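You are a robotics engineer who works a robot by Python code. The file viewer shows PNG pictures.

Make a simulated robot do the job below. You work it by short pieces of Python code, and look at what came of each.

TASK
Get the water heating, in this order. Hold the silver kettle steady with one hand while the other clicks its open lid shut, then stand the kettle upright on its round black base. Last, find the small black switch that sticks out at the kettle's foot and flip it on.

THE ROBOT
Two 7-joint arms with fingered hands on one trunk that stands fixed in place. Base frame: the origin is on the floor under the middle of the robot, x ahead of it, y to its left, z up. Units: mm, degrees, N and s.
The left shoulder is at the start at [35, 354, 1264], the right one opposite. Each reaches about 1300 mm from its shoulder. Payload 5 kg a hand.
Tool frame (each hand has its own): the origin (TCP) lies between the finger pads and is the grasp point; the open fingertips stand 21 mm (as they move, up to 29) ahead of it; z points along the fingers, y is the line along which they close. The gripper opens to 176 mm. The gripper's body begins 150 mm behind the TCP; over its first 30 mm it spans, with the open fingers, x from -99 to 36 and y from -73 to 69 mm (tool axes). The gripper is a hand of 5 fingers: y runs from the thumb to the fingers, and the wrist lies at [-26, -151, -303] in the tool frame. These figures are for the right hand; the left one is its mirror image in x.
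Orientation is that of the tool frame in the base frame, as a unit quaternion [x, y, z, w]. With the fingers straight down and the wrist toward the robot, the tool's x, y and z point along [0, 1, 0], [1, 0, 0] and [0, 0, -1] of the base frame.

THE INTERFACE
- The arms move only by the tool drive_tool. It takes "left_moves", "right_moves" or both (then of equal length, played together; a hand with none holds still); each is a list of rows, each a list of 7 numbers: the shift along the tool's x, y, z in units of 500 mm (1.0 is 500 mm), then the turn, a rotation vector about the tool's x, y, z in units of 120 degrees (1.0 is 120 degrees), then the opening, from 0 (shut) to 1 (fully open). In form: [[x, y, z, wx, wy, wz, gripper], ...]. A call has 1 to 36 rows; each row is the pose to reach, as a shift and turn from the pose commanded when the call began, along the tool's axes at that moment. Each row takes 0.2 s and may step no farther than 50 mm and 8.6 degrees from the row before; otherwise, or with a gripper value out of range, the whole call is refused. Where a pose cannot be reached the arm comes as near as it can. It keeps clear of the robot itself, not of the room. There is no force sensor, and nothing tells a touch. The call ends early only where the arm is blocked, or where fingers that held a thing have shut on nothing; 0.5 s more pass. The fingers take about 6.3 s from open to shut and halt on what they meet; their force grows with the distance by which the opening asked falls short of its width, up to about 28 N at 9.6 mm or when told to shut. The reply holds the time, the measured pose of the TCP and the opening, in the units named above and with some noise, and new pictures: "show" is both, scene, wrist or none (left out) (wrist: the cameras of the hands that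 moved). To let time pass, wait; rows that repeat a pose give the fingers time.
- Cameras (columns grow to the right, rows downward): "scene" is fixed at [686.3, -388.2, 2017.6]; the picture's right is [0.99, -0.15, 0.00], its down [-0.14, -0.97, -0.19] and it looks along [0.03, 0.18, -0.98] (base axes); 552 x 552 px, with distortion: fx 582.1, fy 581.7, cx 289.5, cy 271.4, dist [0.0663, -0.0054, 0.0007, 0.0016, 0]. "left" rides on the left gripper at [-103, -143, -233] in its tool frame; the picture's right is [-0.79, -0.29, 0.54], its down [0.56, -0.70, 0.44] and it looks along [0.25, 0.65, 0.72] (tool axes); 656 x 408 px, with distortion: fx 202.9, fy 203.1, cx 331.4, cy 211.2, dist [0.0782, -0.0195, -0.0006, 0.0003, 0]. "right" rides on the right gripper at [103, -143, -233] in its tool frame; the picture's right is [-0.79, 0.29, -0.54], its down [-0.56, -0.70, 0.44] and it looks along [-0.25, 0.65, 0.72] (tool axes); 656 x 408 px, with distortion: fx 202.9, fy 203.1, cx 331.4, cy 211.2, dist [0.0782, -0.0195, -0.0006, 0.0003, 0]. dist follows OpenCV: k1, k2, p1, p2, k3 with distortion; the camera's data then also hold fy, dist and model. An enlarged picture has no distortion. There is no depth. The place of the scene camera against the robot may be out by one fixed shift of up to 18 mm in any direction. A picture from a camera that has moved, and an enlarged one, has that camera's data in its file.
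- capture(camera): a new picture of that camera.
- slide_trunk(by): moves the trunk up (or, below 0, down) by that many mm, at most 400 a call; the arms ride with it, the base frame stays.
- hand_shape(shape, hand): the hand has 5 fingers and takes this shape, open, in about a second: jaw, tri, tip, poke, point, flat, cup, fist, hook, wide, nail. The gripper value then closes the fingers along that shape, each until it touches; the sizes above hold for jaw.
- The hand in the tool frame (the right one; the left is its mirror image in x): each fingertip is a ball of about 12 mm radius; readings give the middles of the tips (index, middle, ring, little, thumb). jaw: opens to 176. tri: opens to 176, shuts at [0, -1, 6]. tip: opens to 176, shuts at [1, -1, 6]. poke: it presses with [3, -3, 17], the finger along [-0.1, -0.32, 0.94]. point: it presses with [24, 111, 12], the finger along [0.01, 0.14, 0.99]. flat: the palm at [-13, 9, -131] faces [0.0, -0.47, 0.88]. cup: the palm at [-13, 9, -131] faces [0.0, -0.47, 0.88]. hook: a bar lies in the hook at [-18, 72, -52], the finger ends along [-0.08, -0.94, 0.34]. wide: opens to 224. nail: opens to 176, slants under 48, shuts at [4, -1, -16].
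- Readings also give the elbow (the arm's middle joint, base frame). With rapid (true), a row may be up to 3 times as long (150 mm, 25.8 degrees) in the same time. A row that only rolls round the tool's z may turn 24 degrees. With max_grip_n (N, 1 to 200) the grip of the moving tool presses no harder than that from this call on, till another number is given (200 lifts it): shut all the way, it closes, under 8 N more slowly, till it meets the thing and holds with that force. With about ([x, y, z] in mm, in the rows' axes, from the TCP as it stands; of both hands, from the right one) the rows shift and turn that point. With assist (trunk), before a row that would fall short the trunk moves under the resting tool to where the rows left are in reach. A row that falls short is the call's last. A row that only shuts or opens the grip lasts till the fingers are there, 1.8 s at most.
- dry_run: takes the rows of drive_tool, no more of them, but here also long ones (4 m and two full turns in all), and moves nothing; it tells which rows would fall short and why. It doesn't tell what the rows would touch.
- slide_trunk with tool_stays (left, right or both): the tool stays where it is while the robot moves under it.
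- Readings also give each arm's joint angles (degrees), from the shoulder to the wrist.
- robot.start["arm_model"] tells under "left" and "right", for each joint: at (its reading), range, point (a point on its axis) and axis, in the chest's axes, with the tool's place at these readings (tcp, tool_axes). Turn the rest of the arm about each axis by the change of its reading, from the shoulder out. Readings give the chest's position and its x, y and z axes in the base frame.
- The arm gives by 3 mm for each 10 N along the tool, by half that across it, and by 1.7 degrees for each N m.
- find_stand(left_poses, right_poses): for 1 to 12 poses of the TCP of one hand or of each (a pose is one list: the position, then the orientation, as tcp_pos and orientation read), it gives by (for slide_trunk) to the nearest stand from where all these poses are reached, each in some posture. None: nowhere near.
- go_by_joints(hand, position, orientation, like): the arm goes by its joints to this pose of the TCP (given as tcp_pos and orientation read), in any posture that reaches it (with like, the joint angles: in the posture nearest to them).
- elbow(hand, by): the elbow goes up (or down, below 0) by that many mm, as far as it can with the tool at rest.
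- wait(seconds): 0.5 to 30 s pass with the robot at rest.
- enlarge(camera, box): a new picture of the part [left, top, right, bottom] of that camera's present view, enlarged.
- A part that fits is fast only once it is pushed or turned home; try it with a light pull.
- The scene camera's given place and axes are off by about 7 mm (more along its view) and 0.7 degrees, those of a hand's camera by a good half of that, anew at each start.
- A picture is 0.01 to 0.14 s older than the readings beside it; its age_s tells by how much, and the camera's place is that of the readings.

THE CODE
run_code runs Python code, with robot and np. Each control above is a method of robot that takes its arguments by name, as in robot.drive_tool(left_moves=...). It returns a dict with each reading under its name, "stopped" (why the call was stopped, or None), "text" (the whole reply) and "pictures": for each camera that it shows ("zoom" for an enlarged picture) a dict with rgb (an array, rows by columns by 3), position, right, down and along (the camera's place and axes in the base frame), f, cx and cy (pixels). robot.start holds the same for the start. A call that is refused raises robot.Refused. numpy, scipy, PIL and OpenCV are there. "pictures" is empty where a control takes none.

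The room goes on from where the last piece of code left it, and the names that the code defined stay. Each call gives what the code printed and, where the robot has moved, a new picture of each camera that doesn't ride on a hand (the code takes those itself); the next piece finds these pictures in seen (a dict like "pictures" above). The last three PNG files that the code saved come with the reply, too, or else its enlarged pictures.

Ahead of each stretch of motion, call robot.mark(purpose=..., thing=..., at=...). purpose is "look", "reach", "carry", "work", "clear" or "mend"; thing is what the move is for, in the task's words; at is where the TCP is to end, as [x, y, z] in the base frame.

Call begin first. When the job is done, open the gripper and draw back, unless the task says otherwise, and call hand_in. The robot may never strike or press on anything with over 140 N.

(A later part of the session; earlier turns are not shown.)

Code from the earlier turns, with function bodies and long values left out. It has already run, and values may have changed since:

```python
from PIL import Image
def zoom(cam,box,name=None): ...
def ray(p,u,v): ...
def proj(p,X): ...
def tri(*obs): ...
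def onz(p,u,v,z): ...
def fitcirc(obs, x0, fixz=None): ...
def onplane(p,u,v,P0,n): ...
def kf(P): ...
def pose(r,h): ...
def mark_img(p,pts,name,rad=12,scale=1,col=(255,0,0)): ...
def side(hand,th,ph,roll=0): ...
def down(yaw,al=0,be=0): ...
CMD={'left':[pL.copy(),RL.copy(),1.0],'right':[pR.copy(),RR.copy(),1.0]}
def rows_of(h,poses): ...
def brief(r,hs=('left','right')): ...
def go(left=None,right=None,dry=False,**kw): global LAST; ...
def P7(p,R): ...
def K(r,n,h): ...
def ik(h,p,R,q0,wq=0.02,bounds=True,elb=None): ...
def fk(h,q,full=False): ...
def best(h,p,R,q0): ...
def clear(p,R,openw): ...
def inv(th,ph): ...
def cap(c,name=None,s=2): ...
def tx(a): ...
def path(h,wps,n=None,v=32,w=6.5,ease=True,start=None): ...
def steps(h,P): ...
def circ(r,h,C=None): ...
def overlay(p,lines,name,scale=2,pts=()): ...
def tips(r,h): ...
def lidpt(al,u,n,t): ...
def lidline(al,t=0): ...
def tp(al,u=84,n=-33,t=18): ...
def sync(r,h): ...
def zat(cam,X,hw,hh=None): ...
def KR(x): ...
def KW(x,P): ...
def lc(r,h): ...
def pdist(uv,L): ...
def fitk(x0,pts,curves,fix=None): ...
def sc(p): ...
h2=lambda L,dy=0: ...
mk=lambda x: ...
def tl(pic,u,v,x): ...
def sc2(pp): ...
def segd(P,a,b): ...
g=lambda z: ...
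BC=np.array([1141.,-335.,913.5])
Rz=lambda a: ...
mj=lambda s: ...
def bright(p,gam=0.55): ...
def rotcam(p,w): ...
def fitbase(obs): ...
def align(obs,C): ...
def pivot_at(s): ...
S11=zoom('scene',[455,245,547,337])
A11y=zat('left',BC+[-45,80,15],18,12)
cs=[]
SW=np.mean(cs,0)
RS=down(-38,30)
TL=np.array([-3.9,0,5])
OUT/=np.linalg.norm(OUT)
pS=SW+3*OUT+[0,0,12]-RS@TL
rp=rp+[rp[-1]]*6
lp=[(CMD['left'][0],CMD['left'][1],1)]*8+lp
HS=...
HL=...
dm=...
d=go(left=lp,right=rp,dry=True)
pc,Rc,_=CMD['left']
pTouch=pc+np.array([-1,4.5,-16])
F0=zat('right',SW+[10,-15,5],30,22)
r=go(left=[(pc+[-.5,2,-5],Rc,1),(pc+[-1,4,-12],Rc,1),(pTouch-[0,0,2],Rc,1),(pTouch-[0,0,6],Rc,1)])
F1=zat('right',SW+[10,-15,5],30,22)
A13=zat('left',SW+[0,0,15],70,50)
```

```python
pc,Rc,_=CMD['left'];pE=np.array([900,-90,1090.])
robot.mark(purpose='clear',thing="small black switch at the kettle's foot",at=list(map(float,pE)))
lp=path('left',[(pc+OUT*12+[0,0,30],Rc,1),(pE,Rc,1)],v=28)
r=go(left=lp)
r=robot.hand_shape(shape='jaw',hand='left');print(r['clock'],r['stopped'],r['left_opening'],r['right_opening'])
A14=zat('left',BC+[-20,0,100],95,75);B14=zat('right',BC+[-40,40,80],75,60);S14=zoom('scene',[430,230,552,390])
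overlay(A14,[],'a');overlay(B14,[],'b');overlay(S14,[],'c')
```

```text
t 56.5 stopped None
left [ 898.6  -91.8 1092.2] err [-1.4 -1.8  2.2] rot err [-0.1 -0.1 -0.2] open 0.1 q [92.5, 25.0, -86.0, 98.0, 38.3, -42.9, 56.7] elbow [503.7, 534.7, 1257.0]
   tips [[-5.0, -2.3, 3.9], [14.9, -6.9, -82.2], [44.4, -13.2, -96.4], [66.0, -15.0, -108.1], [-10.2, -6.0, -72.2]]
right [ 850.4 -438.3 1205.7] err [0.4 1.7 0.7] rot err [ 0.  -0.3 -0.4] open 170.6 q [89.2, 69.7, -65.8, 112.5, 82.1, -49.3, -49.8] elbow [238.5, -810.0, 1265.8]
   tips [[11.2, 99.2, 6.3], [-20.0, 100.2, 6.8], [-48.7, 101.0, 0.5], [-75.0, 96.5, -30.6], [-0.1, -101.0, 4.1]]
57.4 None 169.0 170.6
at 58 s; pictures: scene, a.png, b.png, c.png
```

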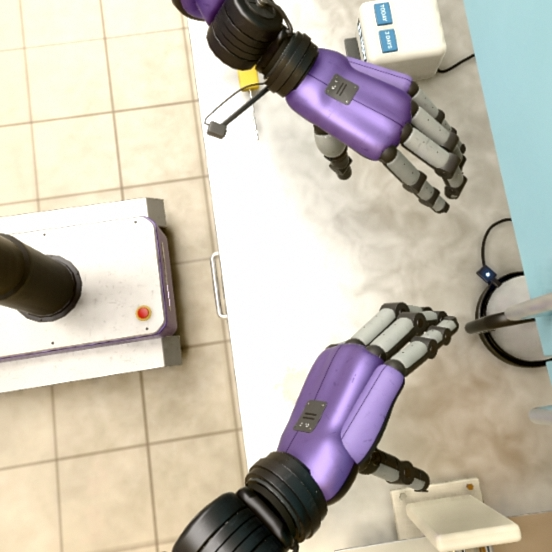

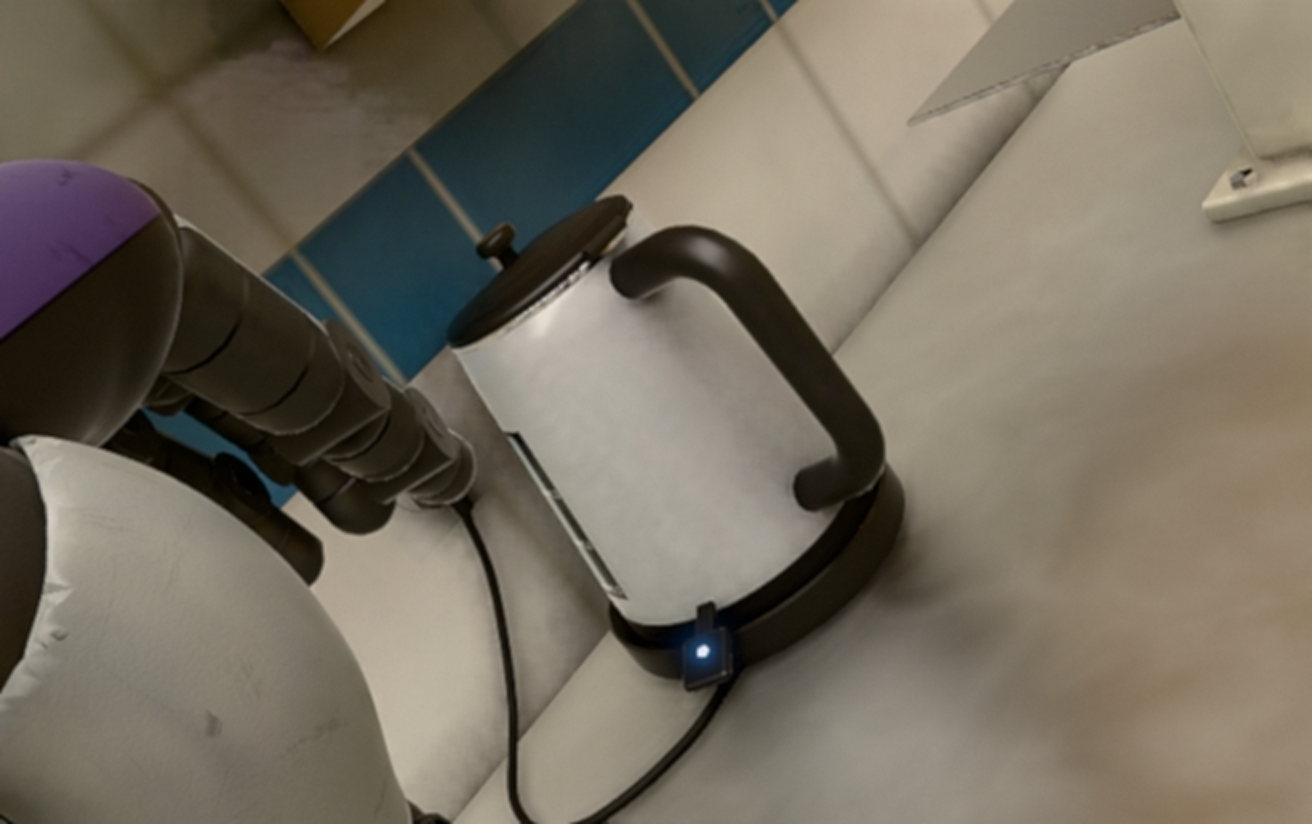

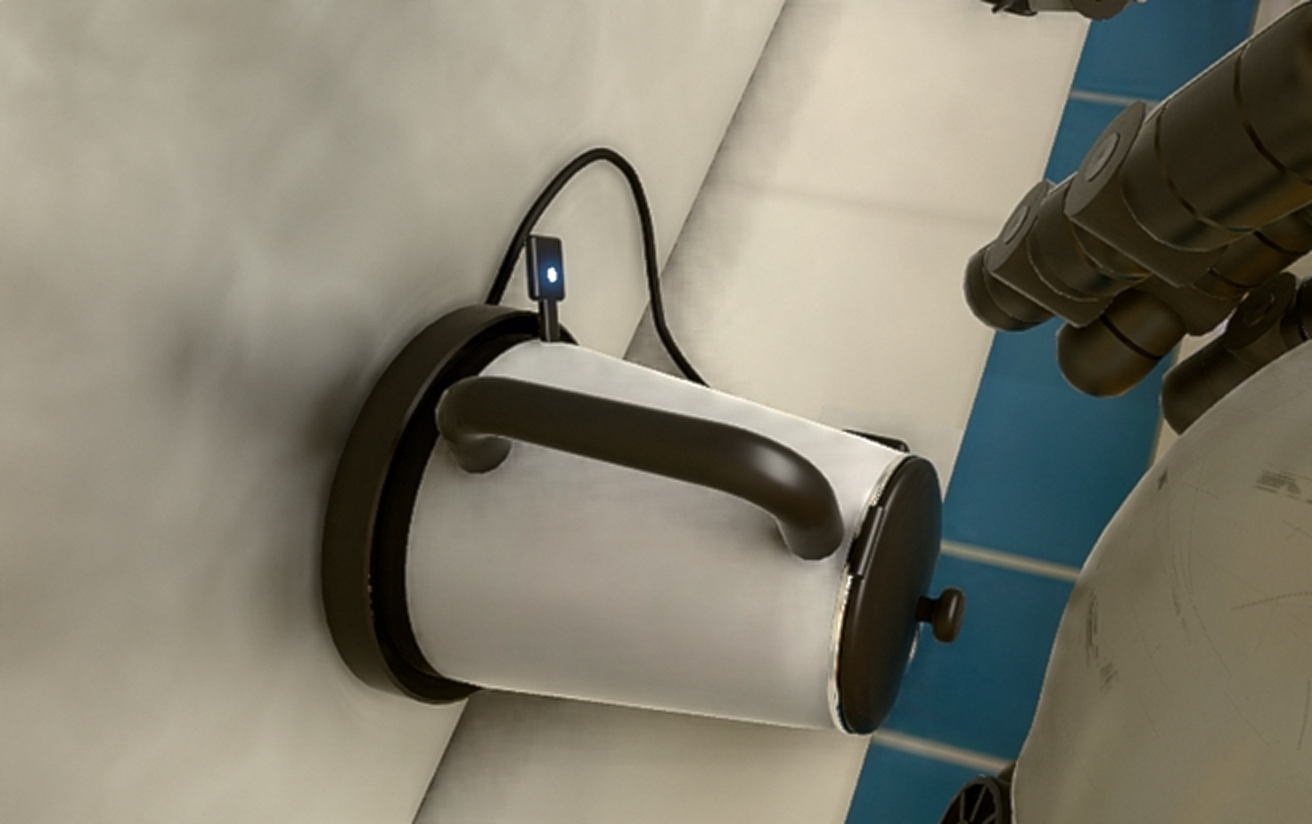

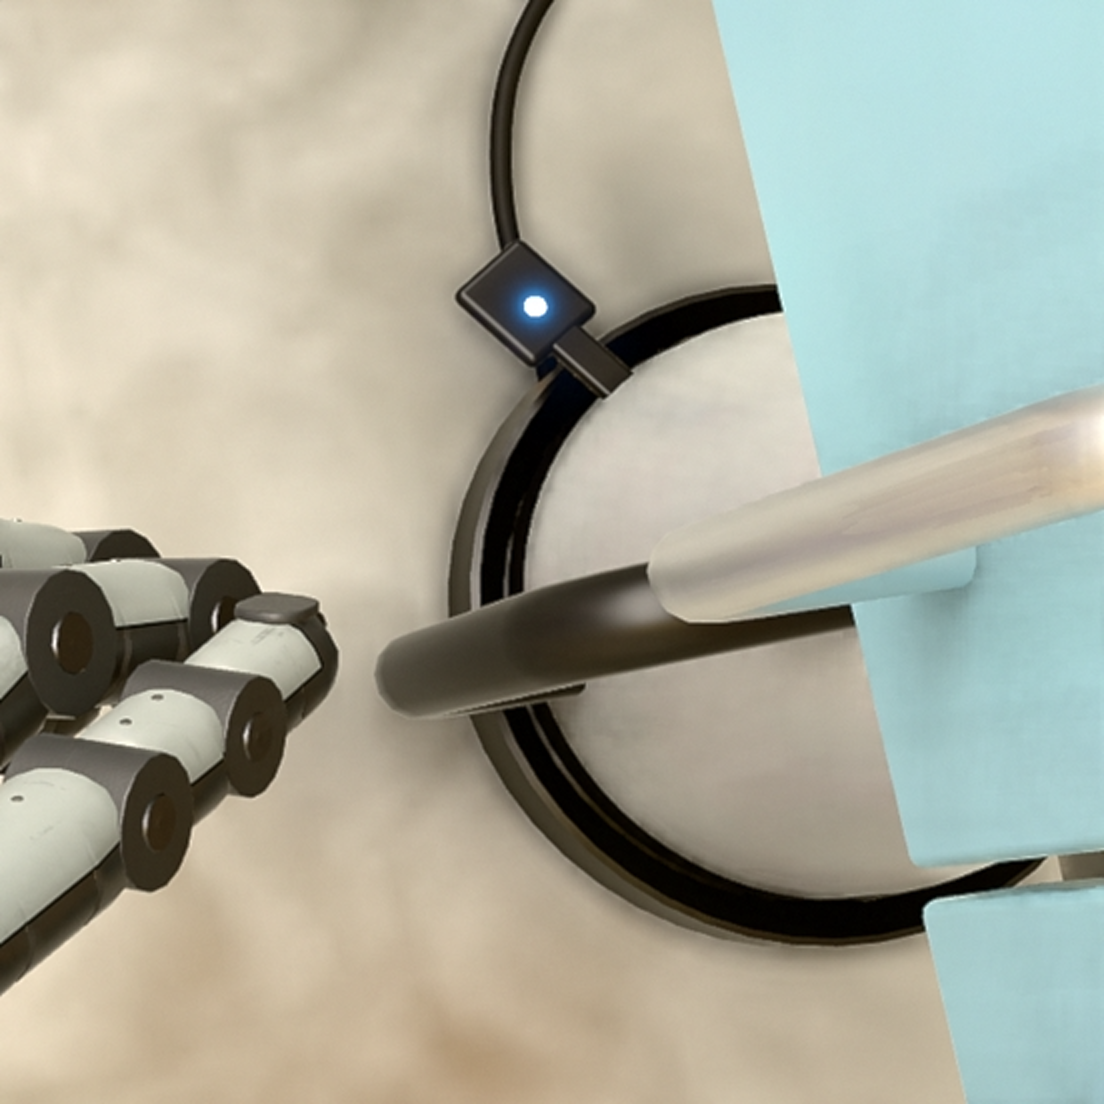

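Request:
hand_in()

```text
Handed in.
```

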